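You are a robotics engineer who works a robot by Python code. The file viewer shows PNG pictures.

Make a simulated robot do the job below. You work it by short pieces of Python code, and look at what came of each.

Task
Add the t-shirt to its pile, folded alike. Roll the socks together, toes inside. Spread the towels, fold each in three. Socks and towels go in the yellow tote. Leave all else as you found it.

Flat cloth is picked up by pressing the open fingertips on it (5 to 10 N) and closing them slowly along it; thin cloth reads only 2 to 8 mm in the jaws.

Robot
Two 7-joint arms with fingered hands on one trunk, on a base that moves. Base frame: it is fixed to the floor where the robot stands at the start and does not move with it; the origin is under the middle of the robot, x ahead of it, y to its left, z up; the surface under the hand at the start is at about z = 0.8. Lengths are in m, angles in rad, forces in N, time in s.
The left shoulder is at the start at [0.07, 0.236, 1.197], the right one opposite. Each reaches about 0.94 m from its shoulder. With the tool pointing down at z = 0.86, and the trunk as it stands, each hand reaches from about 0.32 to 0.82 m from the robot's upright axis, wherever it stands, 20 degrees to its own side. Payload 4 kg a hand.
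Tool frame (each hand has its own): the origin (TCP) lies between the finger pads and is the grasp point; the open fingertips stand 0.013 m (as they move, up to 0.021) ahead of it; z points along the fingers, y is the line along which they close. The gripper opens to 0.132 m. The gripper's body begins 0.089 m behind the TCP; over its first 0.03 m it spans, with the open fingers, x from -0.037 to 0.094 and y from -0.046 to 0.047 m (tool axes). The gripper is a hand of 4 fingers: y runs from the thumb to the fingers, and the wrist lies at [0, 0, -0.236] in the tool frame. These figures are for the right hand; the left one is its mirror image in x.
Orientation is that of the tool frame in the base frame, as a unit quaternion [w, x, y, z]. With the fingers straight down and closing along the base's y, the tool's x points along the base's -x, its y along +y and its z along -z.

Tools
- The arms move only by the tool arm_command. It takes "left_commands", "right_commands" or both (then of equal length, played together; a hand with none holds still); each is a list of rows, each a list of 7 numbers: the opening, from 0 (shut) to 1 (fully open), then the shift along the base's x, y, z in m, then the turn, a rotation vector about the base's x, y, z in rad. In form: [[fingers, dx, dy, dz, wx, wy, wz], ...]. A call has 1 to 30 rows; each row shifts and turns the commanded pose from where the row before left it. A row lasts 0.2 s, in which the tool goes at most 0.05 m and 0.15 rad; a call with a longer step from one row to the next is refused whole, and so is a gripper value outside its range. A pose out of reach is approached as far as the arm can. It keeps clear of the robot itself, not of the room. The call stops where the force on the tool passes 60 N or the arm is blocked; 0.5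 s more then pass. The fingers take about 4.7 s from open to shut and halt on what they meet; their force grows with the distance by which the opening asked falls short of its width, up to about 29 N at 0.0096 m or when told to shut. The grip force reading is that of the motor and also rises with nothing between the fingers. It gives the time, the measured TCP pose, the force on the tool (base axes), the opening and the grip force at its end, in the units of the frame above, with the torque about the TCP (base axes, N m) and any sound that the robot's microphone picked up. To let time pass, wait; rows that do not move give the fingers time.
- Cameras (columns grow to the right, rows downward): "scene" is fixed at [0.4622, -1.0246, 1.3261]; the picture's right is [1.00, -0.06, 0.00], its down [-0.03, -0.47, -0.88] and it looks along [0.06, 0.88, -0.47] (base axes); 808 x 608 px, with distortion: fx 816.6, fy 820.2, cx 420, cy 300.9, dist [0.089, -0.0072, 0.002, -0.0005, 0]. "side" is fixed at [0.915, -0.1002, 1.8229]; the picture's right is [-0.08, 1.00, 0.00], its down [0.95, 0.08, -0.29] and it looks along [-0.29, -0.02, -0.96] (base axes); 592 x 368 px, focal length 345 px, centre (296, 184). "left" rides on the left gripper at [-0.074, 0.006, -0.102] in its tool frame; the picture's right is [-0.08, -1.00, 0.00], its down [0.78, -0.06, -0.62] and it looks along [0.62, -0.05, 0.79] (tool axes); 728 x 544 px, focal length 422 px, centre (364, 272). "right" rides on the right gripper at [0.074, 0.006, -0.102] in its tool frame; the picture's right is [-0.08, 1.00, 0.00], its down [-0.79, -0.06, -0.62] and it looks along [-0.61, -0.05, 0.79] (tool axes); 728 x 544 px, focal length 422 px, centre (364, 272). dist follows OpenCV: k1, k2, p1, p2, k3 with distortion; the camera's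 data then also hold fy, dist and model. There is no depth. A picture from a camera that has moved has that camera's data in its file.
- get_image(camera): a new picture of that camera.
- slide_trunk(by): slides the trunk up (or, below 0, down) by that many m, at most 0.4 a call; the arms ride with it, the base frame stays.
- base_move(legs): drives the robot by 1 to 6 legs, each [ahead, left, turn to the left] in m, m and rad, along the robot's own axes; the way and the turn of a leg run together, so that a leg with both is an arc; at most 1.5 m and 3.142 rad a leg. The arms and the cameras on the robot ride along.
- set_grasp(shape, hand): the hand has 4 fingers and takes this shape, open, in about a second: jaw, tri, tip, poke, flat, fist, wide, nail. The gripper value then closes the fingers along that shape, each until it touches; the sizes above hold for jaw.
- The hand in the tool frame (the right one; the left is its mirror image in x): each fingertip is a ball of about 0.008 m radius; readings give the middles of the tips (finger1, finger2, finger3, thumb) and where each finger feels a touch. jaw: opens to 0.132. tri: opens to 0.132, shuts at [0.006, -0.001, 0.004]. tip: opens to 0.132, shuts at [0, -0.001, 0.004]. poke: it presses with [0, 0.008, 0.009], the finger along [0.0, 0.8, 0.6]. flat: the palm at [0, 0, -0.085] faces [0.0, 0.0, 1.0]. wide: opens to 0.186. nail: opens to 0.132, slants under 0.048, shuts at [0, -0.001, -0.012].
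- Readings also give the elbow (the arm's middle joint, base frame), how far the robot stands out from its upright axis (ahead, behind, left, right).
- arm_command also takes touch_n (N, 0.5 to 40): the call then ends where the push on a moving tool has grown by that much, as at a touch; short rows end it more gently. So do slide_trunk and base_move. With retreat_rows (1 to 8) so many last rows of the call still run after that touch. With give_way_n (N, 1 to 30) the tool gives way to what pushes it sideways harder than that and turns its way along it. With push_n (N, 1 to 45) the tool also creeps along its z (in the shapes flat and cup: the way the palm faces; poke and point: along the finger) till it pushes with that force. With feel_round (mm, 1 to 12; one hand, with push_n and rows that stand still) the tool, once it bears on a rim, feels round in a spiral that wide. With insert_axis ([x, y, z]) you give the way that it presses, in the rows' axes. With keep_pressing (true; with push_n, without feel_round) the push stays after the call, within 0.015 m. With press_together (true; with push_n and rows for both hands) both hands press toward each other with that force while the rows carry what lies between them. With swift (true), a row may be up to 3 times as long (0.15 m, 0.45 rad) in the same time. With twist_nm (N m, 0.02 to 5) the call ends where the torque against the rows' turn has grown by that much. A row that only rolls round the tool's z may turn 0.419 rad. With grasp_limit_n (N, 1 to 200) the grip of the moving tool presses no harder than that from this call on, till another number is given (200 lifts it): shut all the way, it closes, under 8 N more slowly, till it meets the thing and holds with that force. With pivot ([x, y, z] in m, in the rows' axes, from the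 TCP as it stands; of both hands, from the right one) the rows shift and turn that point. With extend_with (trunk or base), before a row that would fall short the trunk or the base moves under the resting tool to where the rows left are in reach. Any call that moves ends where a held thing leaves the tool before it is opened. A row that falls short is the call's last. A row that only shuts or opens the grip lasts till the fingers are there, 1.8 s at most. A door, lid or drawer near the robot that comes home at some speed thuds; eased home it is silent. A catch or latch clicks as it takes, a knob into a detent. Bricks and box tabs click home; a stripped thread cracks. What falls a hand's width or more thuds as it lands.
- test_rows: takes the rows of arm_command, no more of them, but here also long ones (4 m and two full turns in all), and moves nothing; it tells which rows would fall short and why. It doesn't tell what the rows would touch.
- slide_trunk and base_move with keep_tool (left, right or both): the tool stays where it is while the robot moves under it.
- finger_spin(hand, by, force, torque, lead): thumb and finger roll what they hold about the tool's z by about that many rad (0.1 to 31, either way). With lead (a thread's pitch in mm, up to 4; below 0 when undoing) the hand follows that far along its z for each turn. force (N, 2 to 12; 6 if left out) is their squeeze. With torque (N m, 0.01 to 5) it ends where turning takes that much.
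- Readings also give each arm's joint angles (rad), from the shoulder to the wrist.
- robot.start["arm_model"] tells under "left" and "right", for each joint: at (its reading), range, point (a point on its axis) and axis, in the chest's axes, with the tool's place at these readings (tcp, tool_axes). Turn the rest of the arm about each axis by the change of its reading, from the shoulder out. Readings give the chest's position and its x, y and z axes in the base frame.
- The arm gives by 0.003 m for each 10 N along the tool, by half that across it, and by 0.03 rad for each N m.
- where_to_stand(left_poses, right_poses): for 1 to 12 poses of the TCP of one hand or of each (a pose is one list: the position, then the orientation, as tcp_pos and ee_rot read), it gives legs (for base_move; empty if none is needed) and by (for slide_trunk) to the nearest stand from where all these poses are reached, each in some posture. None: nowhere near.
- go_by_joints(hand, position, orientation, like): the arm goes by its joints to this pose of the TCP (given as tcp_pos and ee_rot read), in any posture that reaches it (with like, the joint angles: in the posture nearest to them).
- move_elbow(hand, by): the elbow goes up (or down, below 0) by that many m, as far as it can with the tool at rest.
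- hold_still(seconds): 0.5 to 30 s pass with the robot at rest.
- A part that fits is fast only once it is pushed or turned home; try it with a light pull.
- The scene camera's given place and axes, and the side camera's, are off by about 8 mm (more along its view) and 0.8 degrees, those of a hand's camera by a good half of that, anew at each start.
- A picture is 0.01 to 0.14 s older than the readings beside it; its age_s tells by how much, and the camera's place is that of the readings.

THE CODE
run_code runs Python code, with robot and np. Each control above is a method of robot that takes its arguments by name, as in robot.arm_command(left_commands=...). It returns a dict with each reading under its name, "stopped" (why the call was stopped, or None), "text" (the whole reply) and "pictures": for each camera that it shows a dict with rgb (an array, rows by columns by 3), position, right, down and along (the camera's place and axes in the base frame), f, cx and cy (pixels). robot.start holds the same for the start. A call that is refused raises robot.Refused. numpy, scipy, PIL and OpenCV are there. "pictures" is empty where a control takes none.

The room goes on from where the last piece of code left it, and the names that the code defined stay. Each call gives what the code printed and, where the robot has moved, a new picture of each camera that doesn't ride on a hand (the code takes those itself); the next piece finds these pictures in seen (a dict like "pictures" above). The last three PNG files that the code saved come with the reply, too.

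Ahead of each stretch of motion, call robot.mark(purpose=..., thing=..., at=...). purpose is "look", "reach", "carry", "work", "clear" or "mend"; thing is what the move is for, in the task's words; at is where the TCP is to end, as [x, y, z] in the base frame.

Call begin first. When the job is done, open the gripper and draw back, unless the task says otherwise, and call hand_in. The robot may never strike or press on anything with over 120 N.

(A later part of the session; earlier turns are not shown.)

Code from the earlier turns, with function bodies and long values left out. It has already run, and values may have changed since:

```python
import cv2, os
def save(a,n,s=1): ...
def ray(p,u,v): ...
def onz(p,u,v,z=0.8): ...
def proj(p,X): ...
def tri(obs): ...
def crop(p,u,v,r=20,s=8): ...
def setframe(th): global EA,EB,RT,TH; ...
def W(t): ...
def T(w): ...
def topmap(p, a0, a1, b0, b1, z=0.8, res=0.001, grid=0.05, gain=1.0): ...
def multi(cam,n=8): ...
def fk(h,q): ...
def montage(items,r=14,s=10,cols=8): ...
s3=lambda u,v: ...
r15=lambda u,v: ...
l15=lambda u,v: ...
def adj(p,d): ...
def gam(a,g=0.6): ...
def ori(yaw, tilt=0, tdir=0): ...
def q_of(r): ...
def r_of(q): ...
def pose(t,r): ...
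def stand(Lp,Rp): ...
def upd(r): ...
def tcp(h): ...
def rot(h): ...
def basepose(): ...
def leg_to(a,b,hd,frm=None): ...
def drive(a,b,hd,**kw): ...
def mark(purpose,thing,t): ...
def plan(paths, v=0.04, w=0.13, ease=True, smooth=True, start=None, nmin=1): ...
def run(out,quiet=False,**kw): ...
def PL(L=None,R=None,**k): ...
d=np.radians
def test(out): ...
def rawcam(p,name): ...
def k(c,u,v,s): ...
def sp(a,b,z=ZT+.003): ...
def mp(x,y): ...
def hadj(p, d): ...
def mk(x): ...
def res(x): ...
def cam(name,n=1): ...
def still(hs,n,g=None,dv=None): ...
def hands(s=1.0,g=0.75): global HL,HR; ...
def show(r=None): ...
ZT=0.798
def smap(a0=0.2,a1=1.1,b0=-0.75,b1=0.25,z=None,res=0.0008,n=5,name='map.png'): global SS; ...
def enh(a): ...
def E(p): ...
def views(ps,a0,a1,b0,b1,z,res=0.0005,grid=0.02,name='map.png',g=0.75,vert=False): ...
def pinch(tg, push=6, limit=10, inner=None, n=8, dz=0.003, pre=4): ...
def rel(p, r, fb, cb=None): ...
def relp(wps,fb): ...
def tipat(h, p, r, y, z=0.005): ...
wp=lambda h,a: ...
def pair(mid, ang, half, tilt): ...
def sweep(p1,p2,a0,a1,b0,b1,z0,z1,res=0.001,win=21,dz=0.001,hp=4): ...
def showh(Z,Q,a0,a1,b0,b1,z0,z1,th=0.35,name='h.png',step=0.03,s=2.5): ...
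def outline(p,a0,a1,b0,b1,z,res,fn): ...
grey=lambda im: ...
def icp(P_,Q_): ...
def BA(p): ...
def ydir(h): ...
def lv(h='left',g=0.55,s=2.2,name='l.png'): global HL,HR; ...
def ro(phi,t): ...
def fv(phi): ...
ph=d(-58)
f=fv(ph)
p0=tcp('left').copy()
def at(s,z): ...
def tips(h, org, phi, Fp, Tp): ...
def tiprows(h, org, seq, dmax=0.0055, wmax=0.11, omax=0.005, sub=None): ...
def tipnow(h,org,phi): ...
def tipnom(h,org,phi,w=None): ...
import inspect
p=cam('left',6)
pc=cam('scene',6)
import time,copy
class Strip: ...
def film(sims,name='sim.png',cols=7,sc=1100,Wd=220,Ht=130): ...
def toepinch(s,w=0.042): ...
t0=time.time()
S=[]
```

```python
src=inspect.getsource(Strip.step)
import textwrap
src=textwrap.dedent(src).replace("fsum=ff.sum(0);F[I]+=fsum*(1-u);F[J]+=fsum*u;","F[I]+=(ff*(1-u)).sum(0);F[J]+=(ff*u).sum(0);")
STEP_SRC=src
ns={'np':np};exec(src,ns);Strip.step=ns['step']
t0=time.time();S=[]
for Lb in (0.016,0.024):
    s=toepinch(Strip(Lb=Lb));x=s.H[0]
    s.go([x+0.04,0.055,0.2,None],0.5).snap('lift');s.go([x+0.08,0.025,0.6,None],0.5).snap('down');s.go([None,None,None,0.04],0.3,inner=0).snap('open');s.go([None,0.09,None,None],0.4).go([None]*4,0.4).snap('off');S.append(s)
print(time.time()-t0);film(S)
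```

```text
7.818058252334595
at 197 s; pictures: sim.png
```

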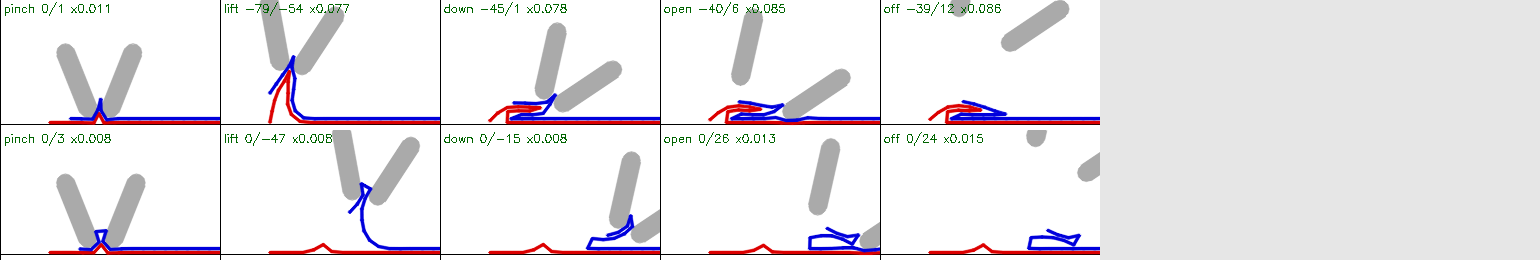

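```python
import os;print(os.cpu_count())
PAR=[dict(Lb=0.018,ky=70),dict(Lb=0.024,ky=70),dict(Lb=0.024,ky=200,fr=15),dict(Lb=0.02,ky=40,mt=0.4,mc=0.4)]
def bigpinch(s,w=0.065,xf=0.006):
    s.H=np.array([xf+w/2+0.008,0.022,0,w]);s.go([None,0.016,None,None],0.1);s.go([None]*4,0.05,push=1.5);s.go([None,None,None,0.0],0.8,push=1.5,grip=2,inner=-1);return s.snap('pinch')
def hem(s):
    x=s.H[0]
    s.go([x-0.01,0.03,-0.3,None],0.3).snap('lift');s.go([x-0.035,0.022,-0.8,None],0.4).snap('down');s.go([None,None,None,0.06],0.4).snap('open');s.go([None,0.09,None,None],0.3).go([None]*4,0.2).snap('off')
def tumbleU(s,t0=0.6,t1=-0.8,wd=0.04):
    x0,x1,h=s.box();xt=x0+wd+0.008
    Tn=np.array([xt,0.016]);Fn=Tn+(wd+0.025)*np.array([-np.cos(t0),np.sin(t0)])
    s.gt(Fn+[0,0.04],Tn+[0,0.04],0.2);s.gt(Fn,Tn,0.3).snap('set')
    s.go([None,None,None,0.0],0.7,grip=1.5).snap('grip');x=s.H[0]
    s.go([x-0.01,0.03,0,None],0.3).snap('mid');s.go([x-0.03,0.025,t1,None],0.3).snap('end');s.go([None,None,None,0.06],0.4).snap('open');s.go([None,0.09,None,None],0.3).go([None]*4,0.2).snap('off')
t0=time.time();S=[]
for p_ in PAR:
    s=bigpinch(Strip(L=0.3,**p_));hem(s);S.append(s)
print(time.time()-t0);film(S,cols=5);S0=copy.deepcopy(S)
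```

```text
2
12.079273223876953
at 197 s; pictures: sim.png
```

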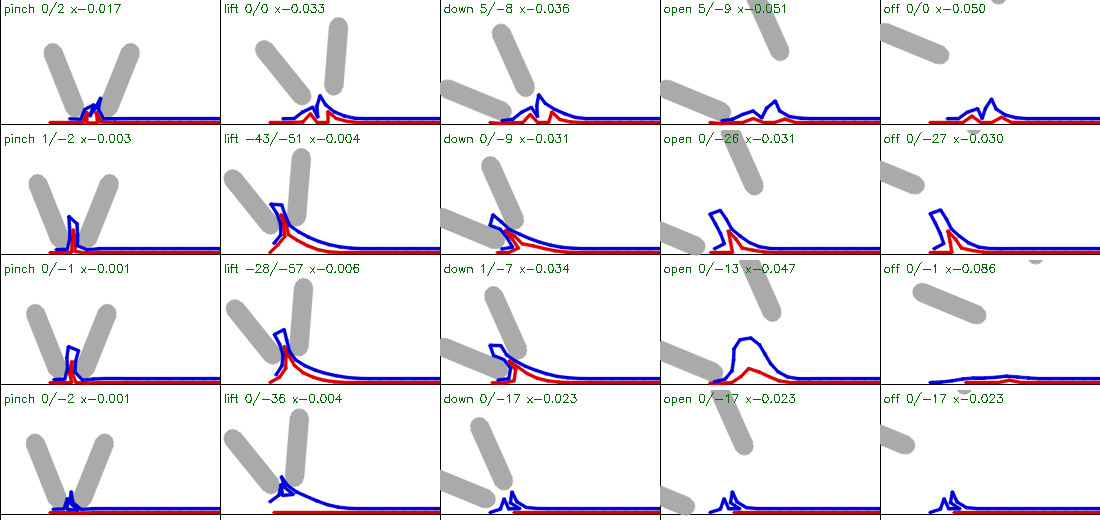

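```python
def clampstart(s,up=0.025):
    # toes already stand between the digits
    n=s.n
    for j in range(2):
        k_=int(round((up+0.02)/s.ds));ang=np.zeros(n-1);ang[:k_]=-np.pi/2*0.6;ang[k_]=-0.5;ang[k_+1]=-0.2
        z=np.r_[0,np.cumsum(s.ds*np.exp(1j*ang))];z=z-z[-1]+s.z[j*n+n-1]-j*0.002;s.z[j*n:(j+1)*n]=z;s.ang[j]=np.diff(ang)
    c=(s.z[2]+s.z[n+2])/2;s.H=np.array([c.real,c.imag,-0.63,0.014]);s.go([None,None,None,0],0.15,grip=2)
    return s
def fold1(s,xl=0.075):
    s.go([0.04,0.05,0.1,None],0.3);s.go([xl-0.005,0.04,0.6,None],0.3).snap('over');s.go([xl,0.026,0.85,None],0.2).snap('down')
    a,_=s.digits(s.H);F_=np.array([a[0].real,a[0].imag])
    s.gt([F_[0]+0.002,0.028],[F_[0]+0.05,0.017],0.4).snap('thumb out');s.gt([F_[0]+0.002,0.022],[F_[0]+0.05,0.017],0.15)
    s.go([None,0.08,None,None],0.3).go([None]*4,0.3).snap('off')
def front(s):
    n=s.n;z=s.z[n:];tail=np.where(z.imag>0.0085)[0]
    zz=s.z[s.z.imag>0.0085];return zz.real.max() if len(zz) else s.z.real.min()
def flip(s,gap=0.011,tag='',last=0.6):
    x0=s.z.real.min();x1=front(s);Lp=x1-x0;h=min(0.03,s.z.imag.max()-0.007);xt=x1+gap;Tn=np.array([xt,0.0148])
    s.gt([x0-0.014,0.06],[xt,0.065],0.15);s.gt([x0-0.014,0.0085],Tn,0.25).snap('set')
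    s.gt([x0+0.3*Lp,0.0085],Tn,0.25).snap('scoop')
    R_=max(0.04,xt-(x0+0.3*Lp))
    s.gt([xt-R_*0.85,0.028],Tn,0.25).snap('rise');s.gt([xt-0.032,0.045],Tn,0.25).snap('up')
    s.gt([xt-0.015,0.05],[xt+0.05,0.0165],0.3).snap('out');s.gt([xt+0.012,0.04],[xt+0.075,0.02],0.2);s.gt([xt+0.025,0.032],[xt+0.085,0.03],0.2).snap('press')
    s.go([None,0.09,None,None],0.2).go([None]*4,0.2).snap('off')
t0=time.time();S=[]
for p_ in PAR:
    s=clampstart(Strip(L=0.33,**p_)).snap('clamp');fold1(s);S.append(s)
print(time.time()-t0);film(S,cols=5);S1=copy.deepcopy(S)
```

```text
10.726011037826538
at 197 s; pictures: sim.png
```

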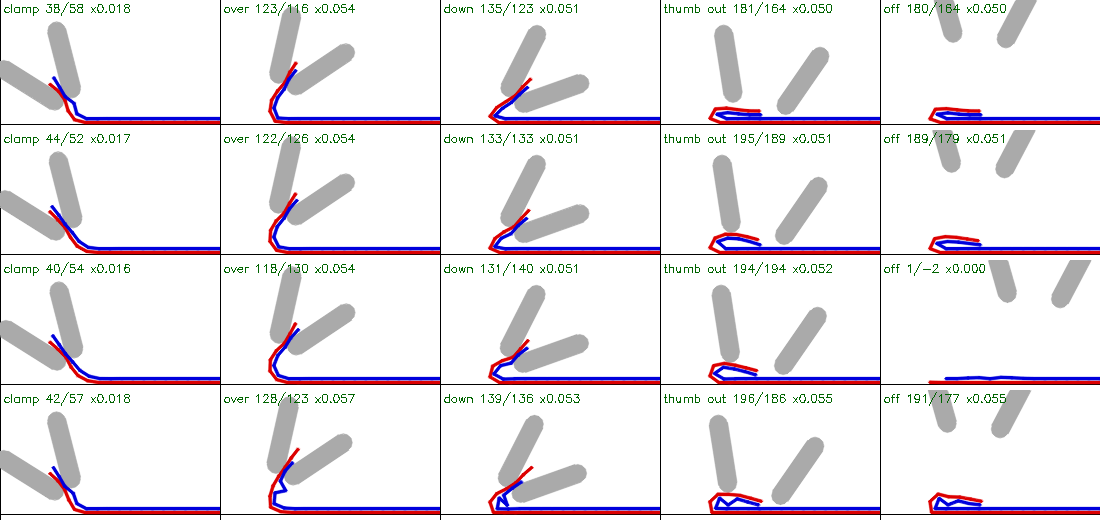

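```python
t0=time.time();S=[]
for j in (0,1,3):
    s=copy.deepcopy(S1[j]);s.log=[];flip(s);flip(s);S.append(s)
print(time.time()-t0);film(S,cols=7)
```

```text
17.049015045166016
at 197 s; pictures: sim.png
```

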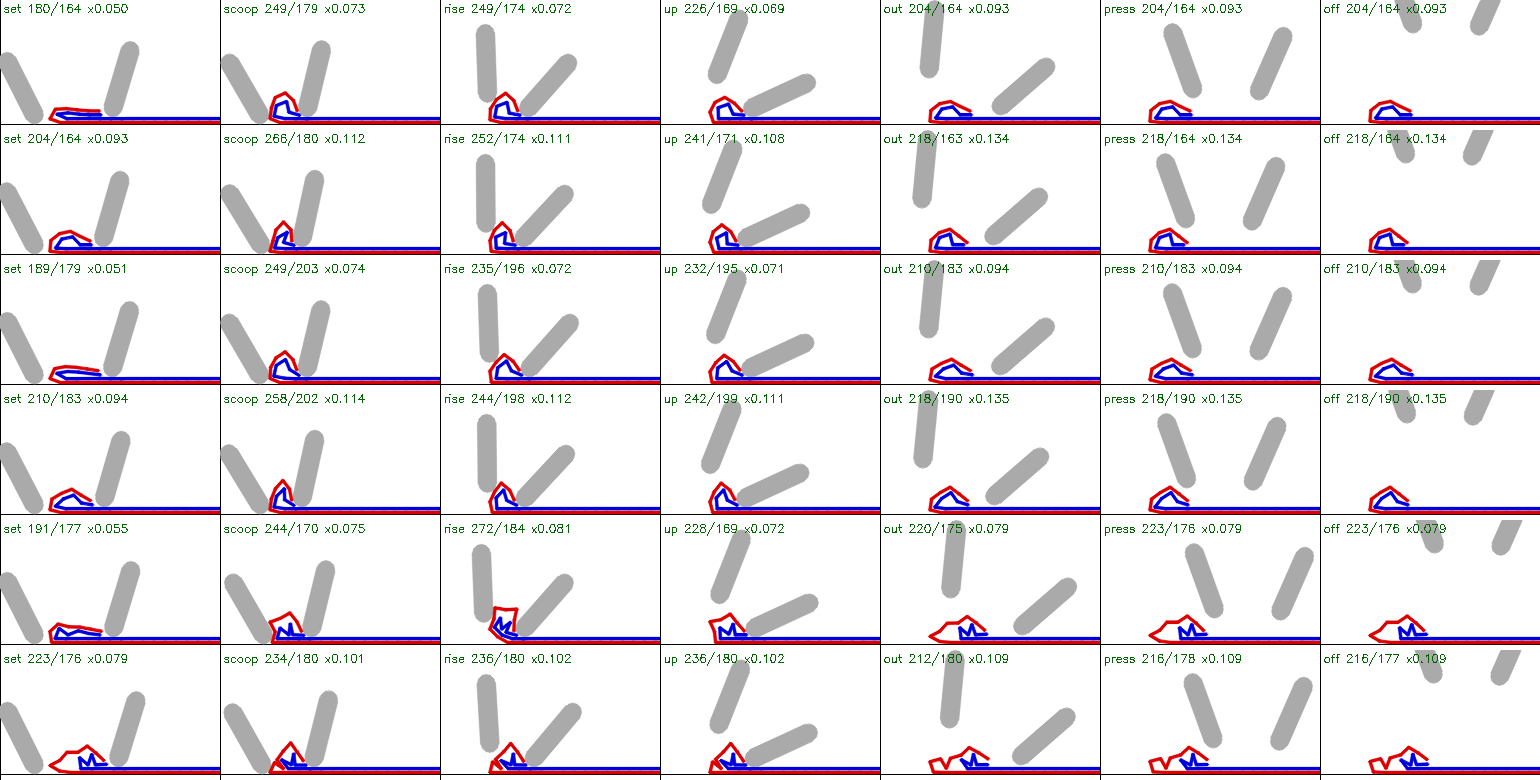

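```python
def tipsof(s):
    a,_=s.digits(s.H);return np.array([a[0].real,a[0].imag]),np.array([a[1].real,a[1].imag])
def flipC(s,k=0.7,t1=0.9,adv=0.035,front_=False):
    x0=s.z.real.min();x1=front(s);Lp=x1-x0;xt=x0+k*Lp if not front_ else x1+0.008
    m=np.abs(s.z.real-xt)<0.006;n_=m.sum();ht=0.008+(s.th*max(2,round(n_/1.2)) if not front_ else 2*s.th)
    s.gt([x0-0.013,0.06],[xt,0.052+ht],0.15);s.gt([x0-0.013,0.0085],[xt,ht-0.0015],0.3,cap=3).snap('set')
    s.go([None,None,None,0],0.7,grip=2,inner=1,cap=3).snap('clamp');x=s.H[0]
    s.go([x+adv*0.4,0.04,0.3,None],0.25).snap('lift');s.go([x+adv,0.033,t1,None],0.3).snap('over')
    F_,T_=tipsof(s);s.gt(F_+[0.005,0],[F_[0]+0.065,0.017],0.35).snap('out');s.gt([F_[0]+0.012,min(F_[1],0.033)],[F_[0]+0.075,0.025],0.2).snap('press')
    s.go([None,0.09,None,None],0.2).go([None]*4,0.2).snap('off')
t0=time.time();S=[]
for j in (0,1):
  for fr_ in (False,True):
    s=copy.deepcopy(S1[j]);s.log=[];flipC(s,front_=fr_);flipC(s,front_=fr_);S.append(s)
print(time.time()-t0);film(S,cols=7)
```

```text
26.3584942817688
at 197 s; pictures: sim.png
```

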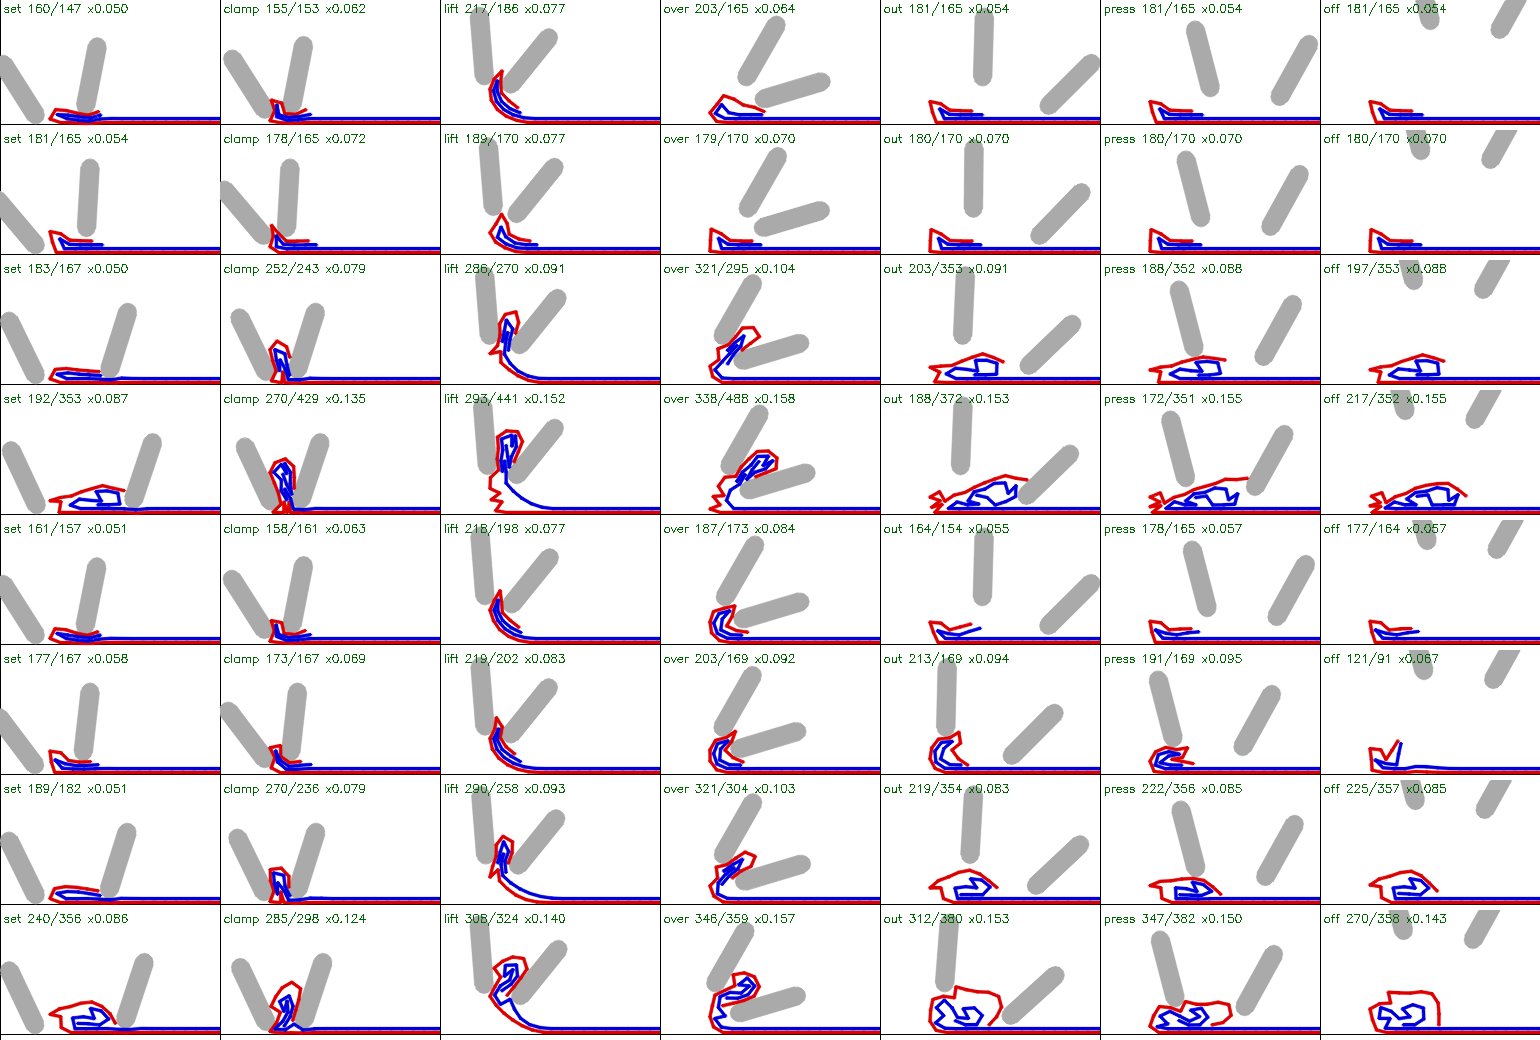

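```python
mark('mend','socks: hold the legs down',[0.55,0.197,0.815])
o=PL(R=[([0.585,0.17,0.87],ori(d(180)),0.05),([0.55,0.197,0.823],ori(d(180)),0.05)],v=0.04)
if test(o):
    run(o,quiet=True);run(still(['right'],4),push_n=6,keep_pressing=True)
    mark('mend','socks: stroke the bunched toe flat',tcp('left')-f*0.04)
    run(still(['left'],2),push_n=2,quiet=True)
    run(still(['left'],8,dv=-f*0.04),push_n=2)
    print(tipnow('left',p0,ph))
    p=cam('left',5);HL=p;save(gam(p['rgb'][0:400,0:660],0.5),'l.png',2.1)
```

```text
7 rows: every row is in reach
l p [0.4087 0.2821 0.8388] y [-0.5   0.81 -0.3 ] z [ 0.16 -0.25 -0.95] open 0.0408 grip 0.1 F [ 0.  -0.3 -0.1] q [ 1.81  0.33 -2.06  1.99 -0.8   0.09 -1.7 ] elb [0.16 0.52 1.27]
r p [0.5502 0.1966 0.8149] y [-1. -0.  0.] z [-0. -0. -1.] open 0.0504 grip 0.0 F [0.6 0.7 0.7] q [ 1.81  0.62 -2.12  1.99 -1.12  0.02  0.5 ] elb [ 0.64 -0.04  1.25]
t 200.2 base [0.0877 0.0131 0.761 ] chest z 1.1988 02:34
l p [0.3884 0.3147 0.8314] y [-0.5   0.81 -0.3 ] z [ 0.16 -0.25 -0.95] open 0.0408 grip 0.0 F [-0.2 -0.6 -0.5] q [ 1.81  0.42 -2.1   2.02 -0.79  0.09 -1.79] elb [0.13 0.54 1.26]
r p [0.5504 0.197  0.8133] y [-1. -0.  0.] z [-0.   -0.01 -1.  ] open 0.0507 grip 0.2 F [ 1.1 -0.7  5.4] q [ 1.81  0.62 -2.12  1.98 -1.12  0.02  0.49] elb [ 0.64 -0.04  1.25]
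t 203.2 base [0.0877 0.0131 0.761 ] chest z 1.1988 02:34
[[-0.0066  0.015 ]
 [ 0.0473  0.0336]]
at 203 s; pictures: scene, side, l.png
```

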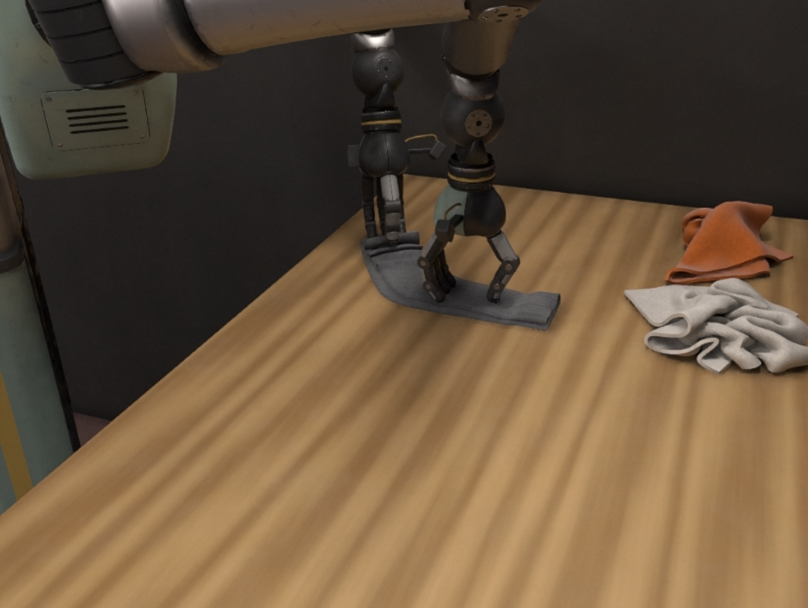

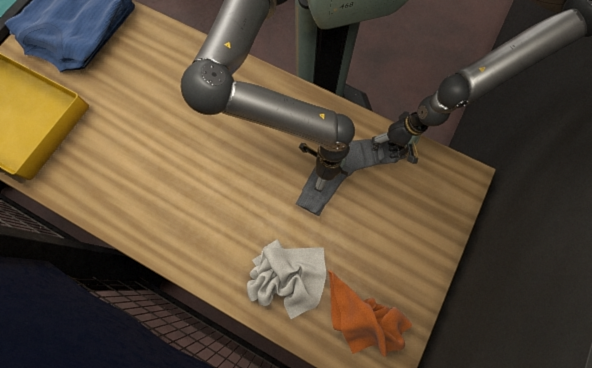

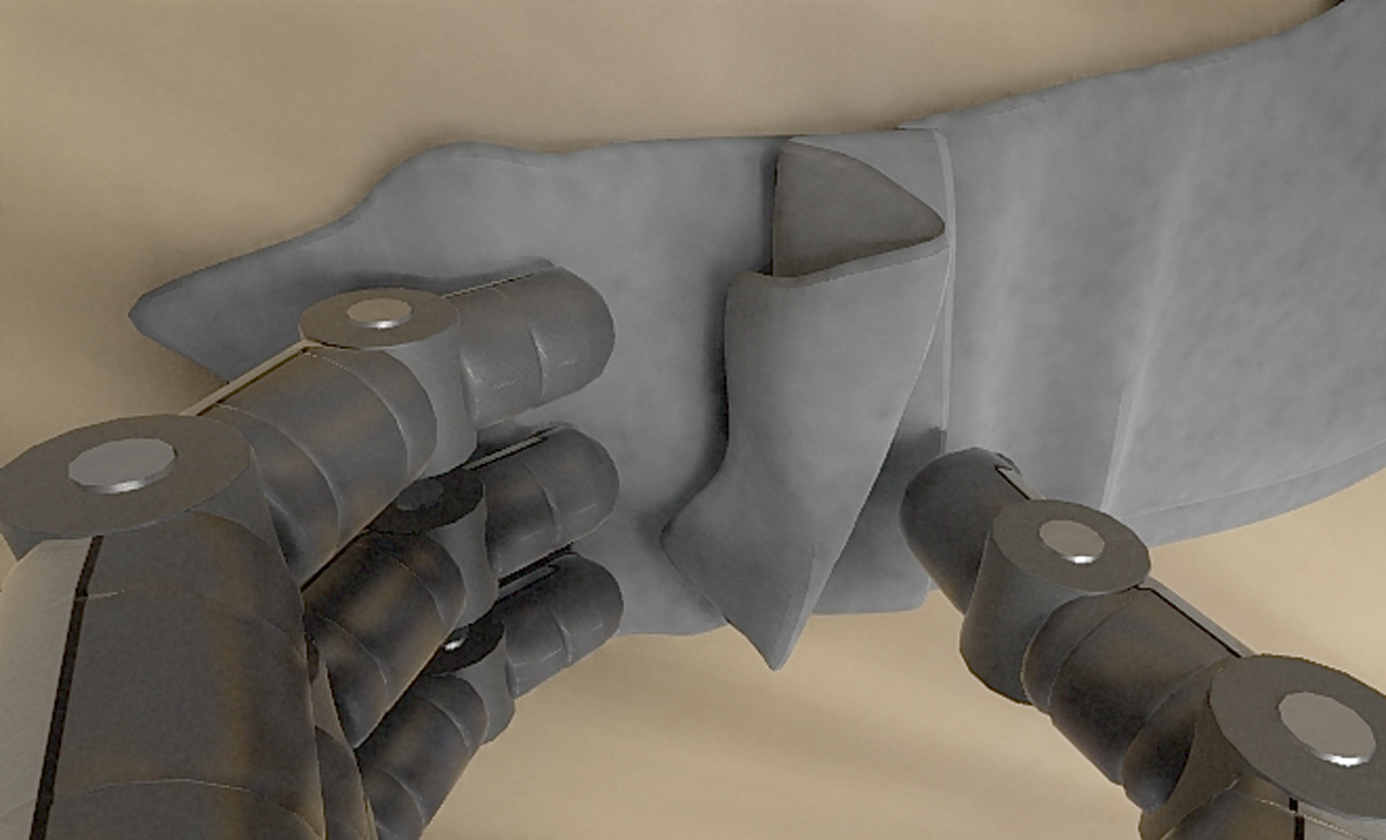

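```python
lat=np.array([-f[1],f[0],0])
def sl(P): q=np.array(P)-np.r_[p0[:2],0];return np.round([q@f,q@lat,P[2]-ZT],4)
for nm,(u,v),hh in [('top rear far',(735,280),.022),('top front far',(945,232),.022),('top rear mid',(728,440),.022),('top front mid',(900,440),.022),('tip',(665,540),.016),('near corner',(780,668),.02),('fold2 far',(790,142),.014),('fold1 front',(945,135),.01),('fold0',(900,128),.006),('A tip',(130,315),.004),('A far',(650,140),.003),('A near',(680,632),.003)]:
    print(nm,sl(T(onz(HL,u/2.1,v/2.1,ZT+hh))))
pc=cam('scene',8);save(gam(pc['rgb'][190:330,330:470],0.6),'sc.png',7)
pr=cam('right',5);save(gam(pr['rgb'],0.6),'r.png',1.8)
```

```text
top rear far [0.0152 0.0331 0.022 ]
top front far [0.0434 0.0382 0.022 ]
top rear mid [0.0152 0.0102 0.022 ]
top front mid [0.0424 0.0074 0.022 ]
tip [ 0.0075 -0.0104  0.016 ]
near corner [ 0.0277 -0.0392  0.02  ]
fold2 far [0.0239 0.0473 0.014 ]
fold1 front [0.0475 0.0472 0.01  ]
fold0 [0.0426 0.0472 0.006 ]
A tip [-0.0571  0.0252  0.004 ]
A far [0.0084 0.045  0.003 ]
A near [ 0.0132 -0.0425  0.003 ]
at 203 s; pictures: sc.png, r.png
```

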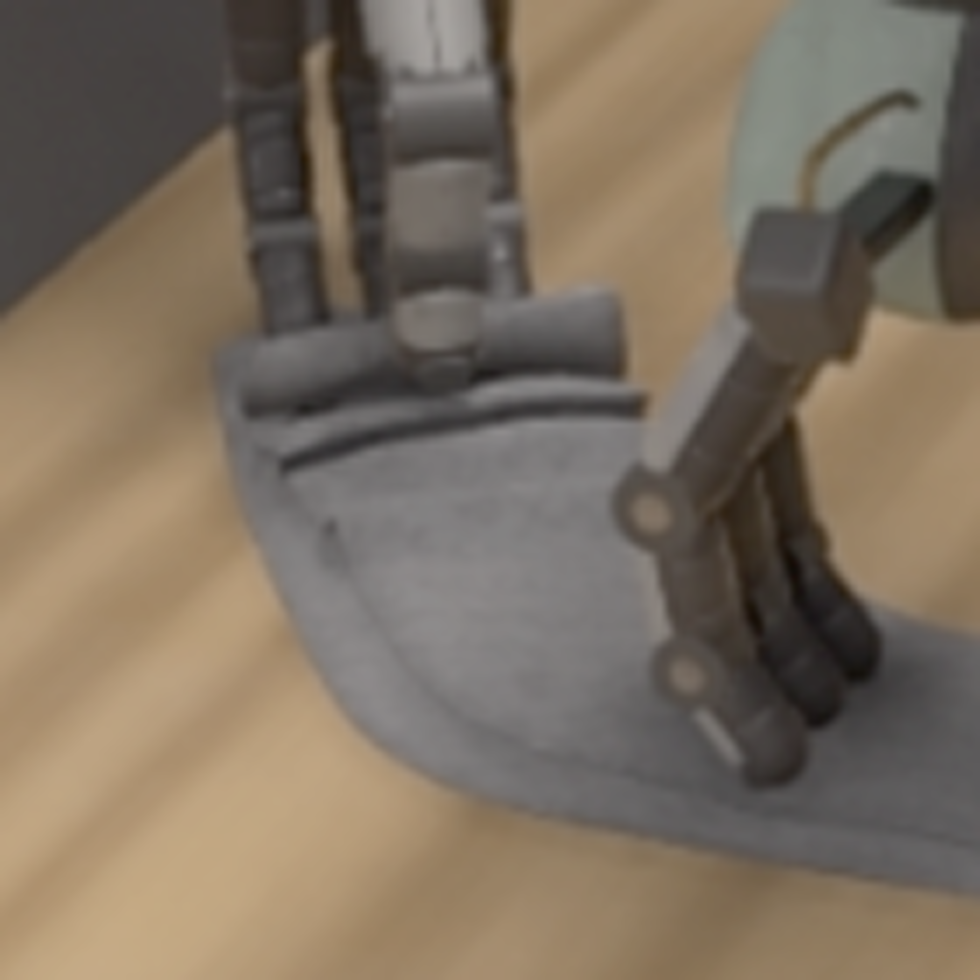

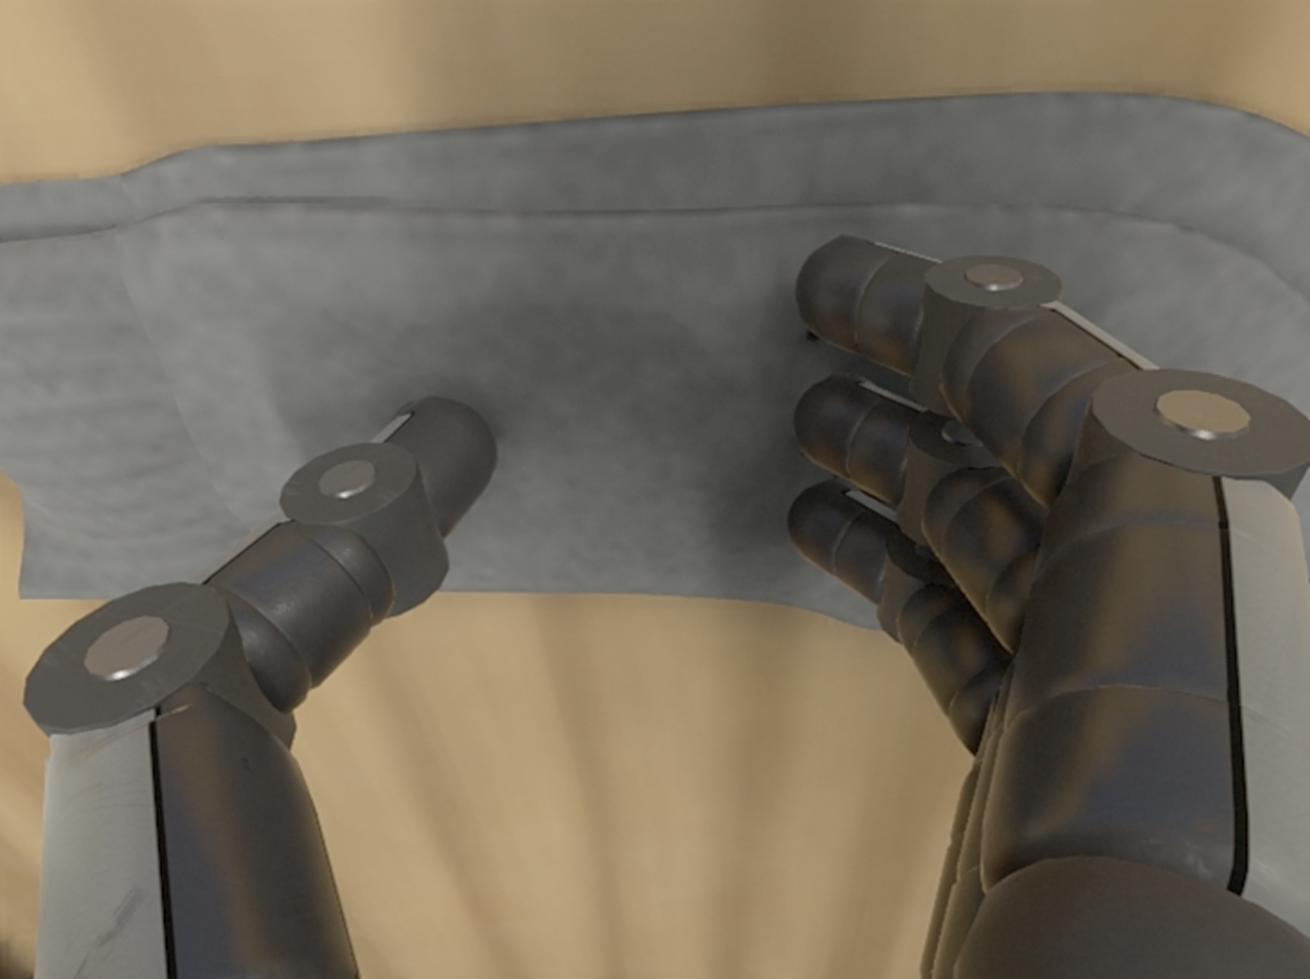

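```python
R0=rot('left');dT=np.array([0.054,0.0186])
def fp(s_,h_): return tips('left',p0,ph,[s_,h_],np.array([s_,h_])+dT)[0]
mark('mend','socks: stroke the bunched toe flat',fp(-0.04,0.013))
o=PL(L=[(fp(-0.002,0.034),R0),(fp(0.02,0.039),R0),(fp(0.031,0.033),R0),(fp(0.029,0.019),R0)],v=0.02)
run(o,quiet=True)
run(still(['left'],4),push_n=4);print(tipnow('left',p0,ph))
run(still(['left'],10,dv=-f*0.035),push_n=4)
print(tipnow('left',p0,ph))
p=cam('left',5);HL=p;save(gam(p['rgb'][0:400,0:660],0.5),'l.png',2.1)
```

```text
l p [0.4077 0.2837 0.833 ] y [-0.5   0.81 -0.3 ] z [ 0.16 -0.26 -0.95] open 0.0408 grip 0.1 F [ 0.2 -0.   2.7] q [ 1.79  0.34 -2.06  1.99 -0.8   0.07 -1.72] elb [0.16 0.52 1.26]
r p [0.5503 0.197  0.8135] y [-1. -0.  0.] z [-0.   -0.01 -1.  ] open 0.0507 grip 0.0 F [ 1.  -0.8  5.6] q [ 1.81  0.62 -2.12  1.98 -1.12  0.02  0.49] elb [ 0.64 -0.04  1.25]
t 206.0 base [0.0877 0.0131 0.761 ] chest z 1.1988 02:35
[[0.0299 0.0165]
 [0.0837 0.0353]]
l p [0.3907 0.3106 0.8278] y [-0.5   0.81 -0.31] z [ 0.16 -0.26 -0.95] open 0.0408 grip 0.0 F [ 2.  -3.   6.1] q [ 1.79  0.42 -2.09  2.01 -0.79  0.08 -1.8 ] elb [0.13 0.54 1.26]
r p [0.5504 0.1972 0.8135] y [-1. -0.  0.] z [-0. -0. -1.] open 0.0497 grip 0.0 F [ 0.7 -0.3  6.3] q [ 1.8   0.62 -2.12  1.98 -1.12  0.02  0.49] elb [ 0.64 -0.04  1.25]
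t 208.5 base [0.0878 0.013  0.761 ] chest z 1.199 02:36
[[-0.0007  0.0108]
 [ 0.052   0.0302]]
at 209 s; pictures: scene, side, l.png
```

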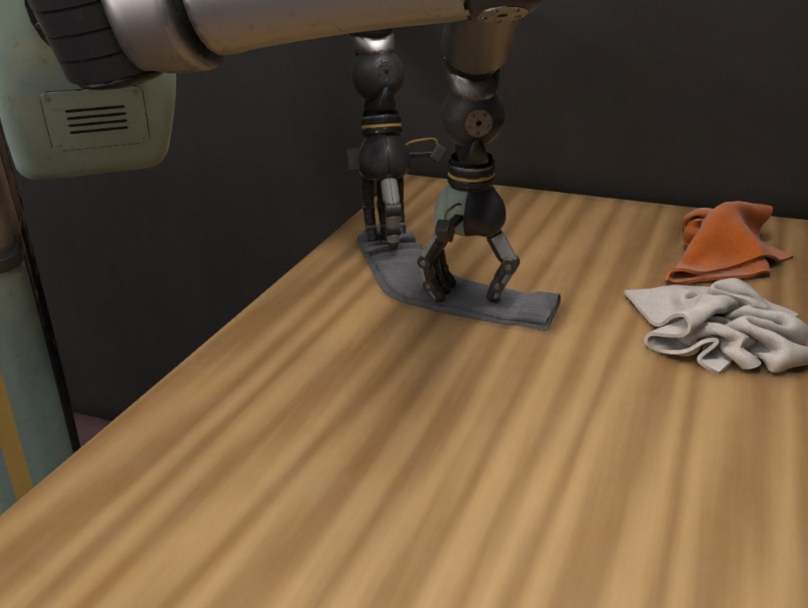

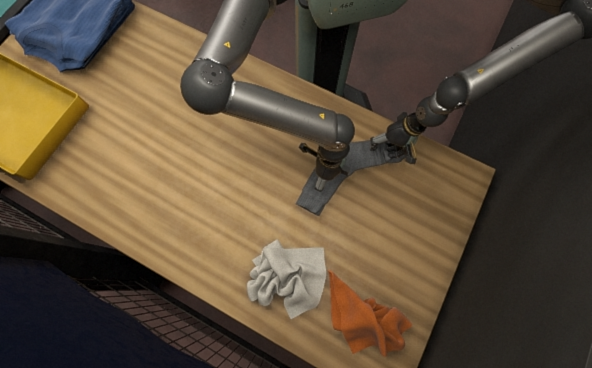

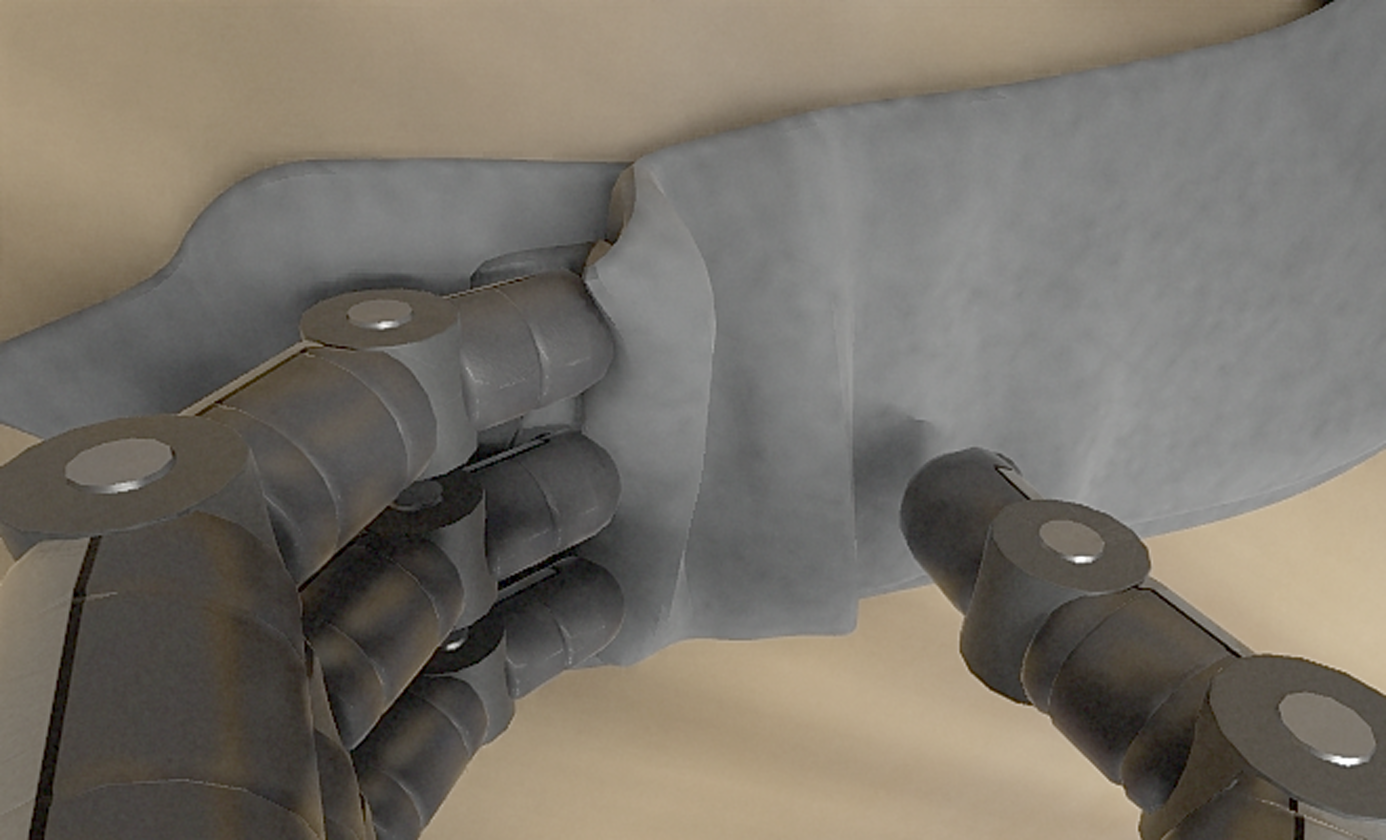

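```python
run(still(['left'],9,dv=fv(d(128))*0.032),push_n=3)
print(tipnow('left',p0,ph))
p=cam('left',5);HL=p;save(gam(p['rgb'][0:400,0:660],0.5),'l.png',2.1)
pc=cam('scene',8);save(gam(pc['rgb'][190:330,330:470],0.6),'sc.png',6)
```

```text
l p [0.3711 0.3351 0.8277] y [-0.5   0.81 -0.31] z [ 0.16 -0.26 -0.95] open 0.0419 grip 0.0 F [ 2.3 -2.9  6.9] q [ 1.81  0.51 -2.12  2.04 -0.79  0.09 -1.86] elb [0.1  0.55 1.26]
r p [0.5492 0.1981 0.8134] y [-1. -0.  0.] z [-0.  0. -1.] open 0.0502 grip 0.1 F [-0.8  0.8  5.1] q [ 1.8   0.62 -2.12  1.99 -1.12  0.01  0.5 ] elb [ 0.64 -0.04  1.25]
t 211.0 base [0.0877 0.0131 0.761 ] chest z 1.199 02:36
[[-0.0331  0.0106]
 [ 0.0207  0.0301]]
at 212 s; pictures: scene, side, l.png, sc.png
```

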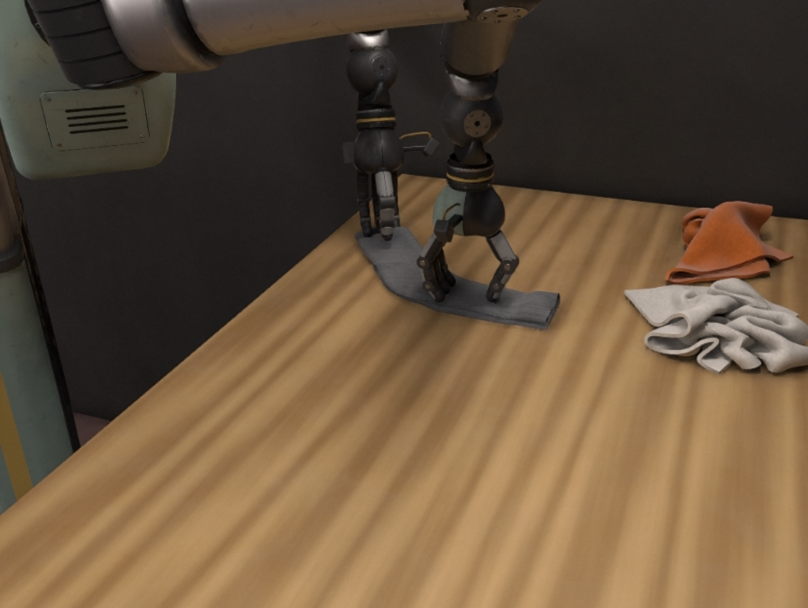

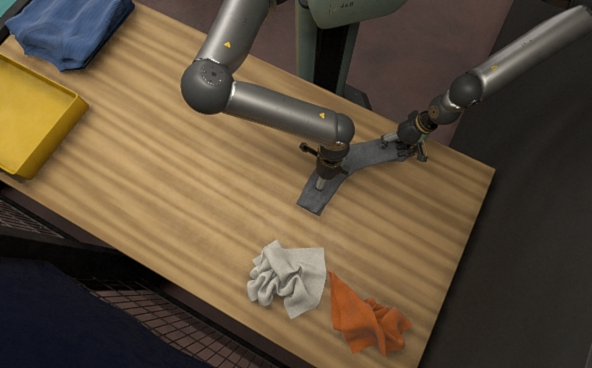

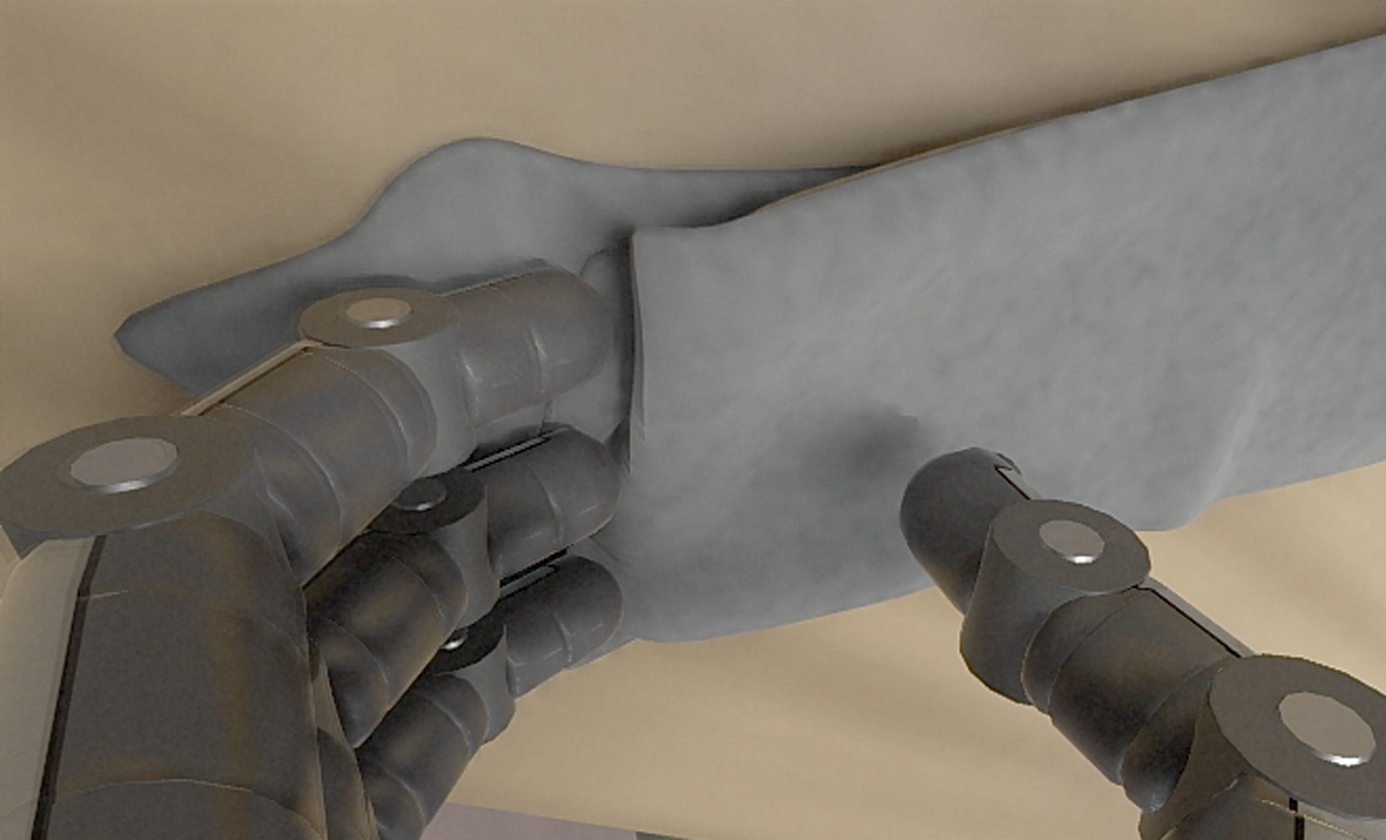

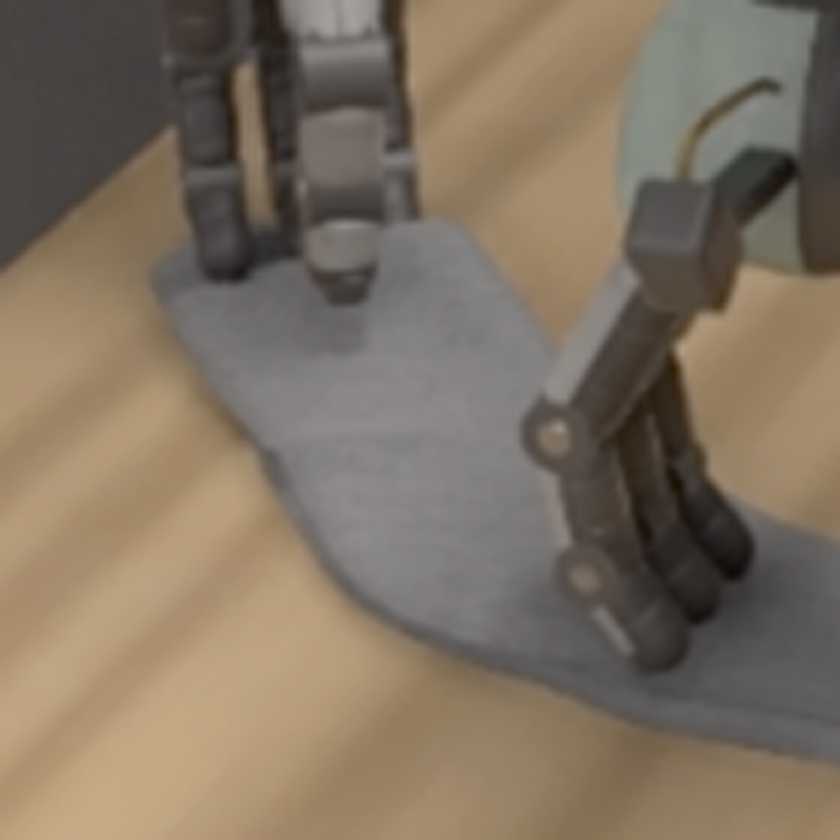

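```python
mark('reach','socks',at(0.045,0.82))
o=PL(L=[(tcp('left')+[0,0,0.025],None),(at(0.04,0.875),ro(ph,0),0.05)],v=0.03)
if test(o): run(o)
p=cam('left',5);HL=p;save(gam(p['rgb'],0.5),'l.png',1.9)
SS=cam('side',6);pc=cam('scene',6)
views([HL,SS,pc],0.27,0.70,0.12,0.45,ZT+0.004,res=0.0006,grid=0.02,g=0.6)
```

```text
5 rows: every row is in reach
l p [0.3992 0.2978 0.8725] y [-0.54  0.84  0.  ] z [ 0.  0. -1.] open 0.0497 grip 0.0 F [ 0.2 -0.1 -0.2] q [ 1.94  0.13 -2.01  1.94 -1.08  0.19 -1.55] elb [0.21 0.47 1.31]
r p [0.5494 0.1979 0.8135] y [-1. -0.  0.] z [ 0.  0. -1.] open 0.0499 grip 0.0 F [0.1 0.8 5.7] q [ 1.8   0.62 -2.12  1.99 -1.12  0.01  0.5 ] elb [ 0.64 -0.04  1.25]
t 213.2 base [0.0877 0.0131 0.761 ] chest z 1.199 02:37
at 213 s; pictures: scene, side, l.png, map.png
```

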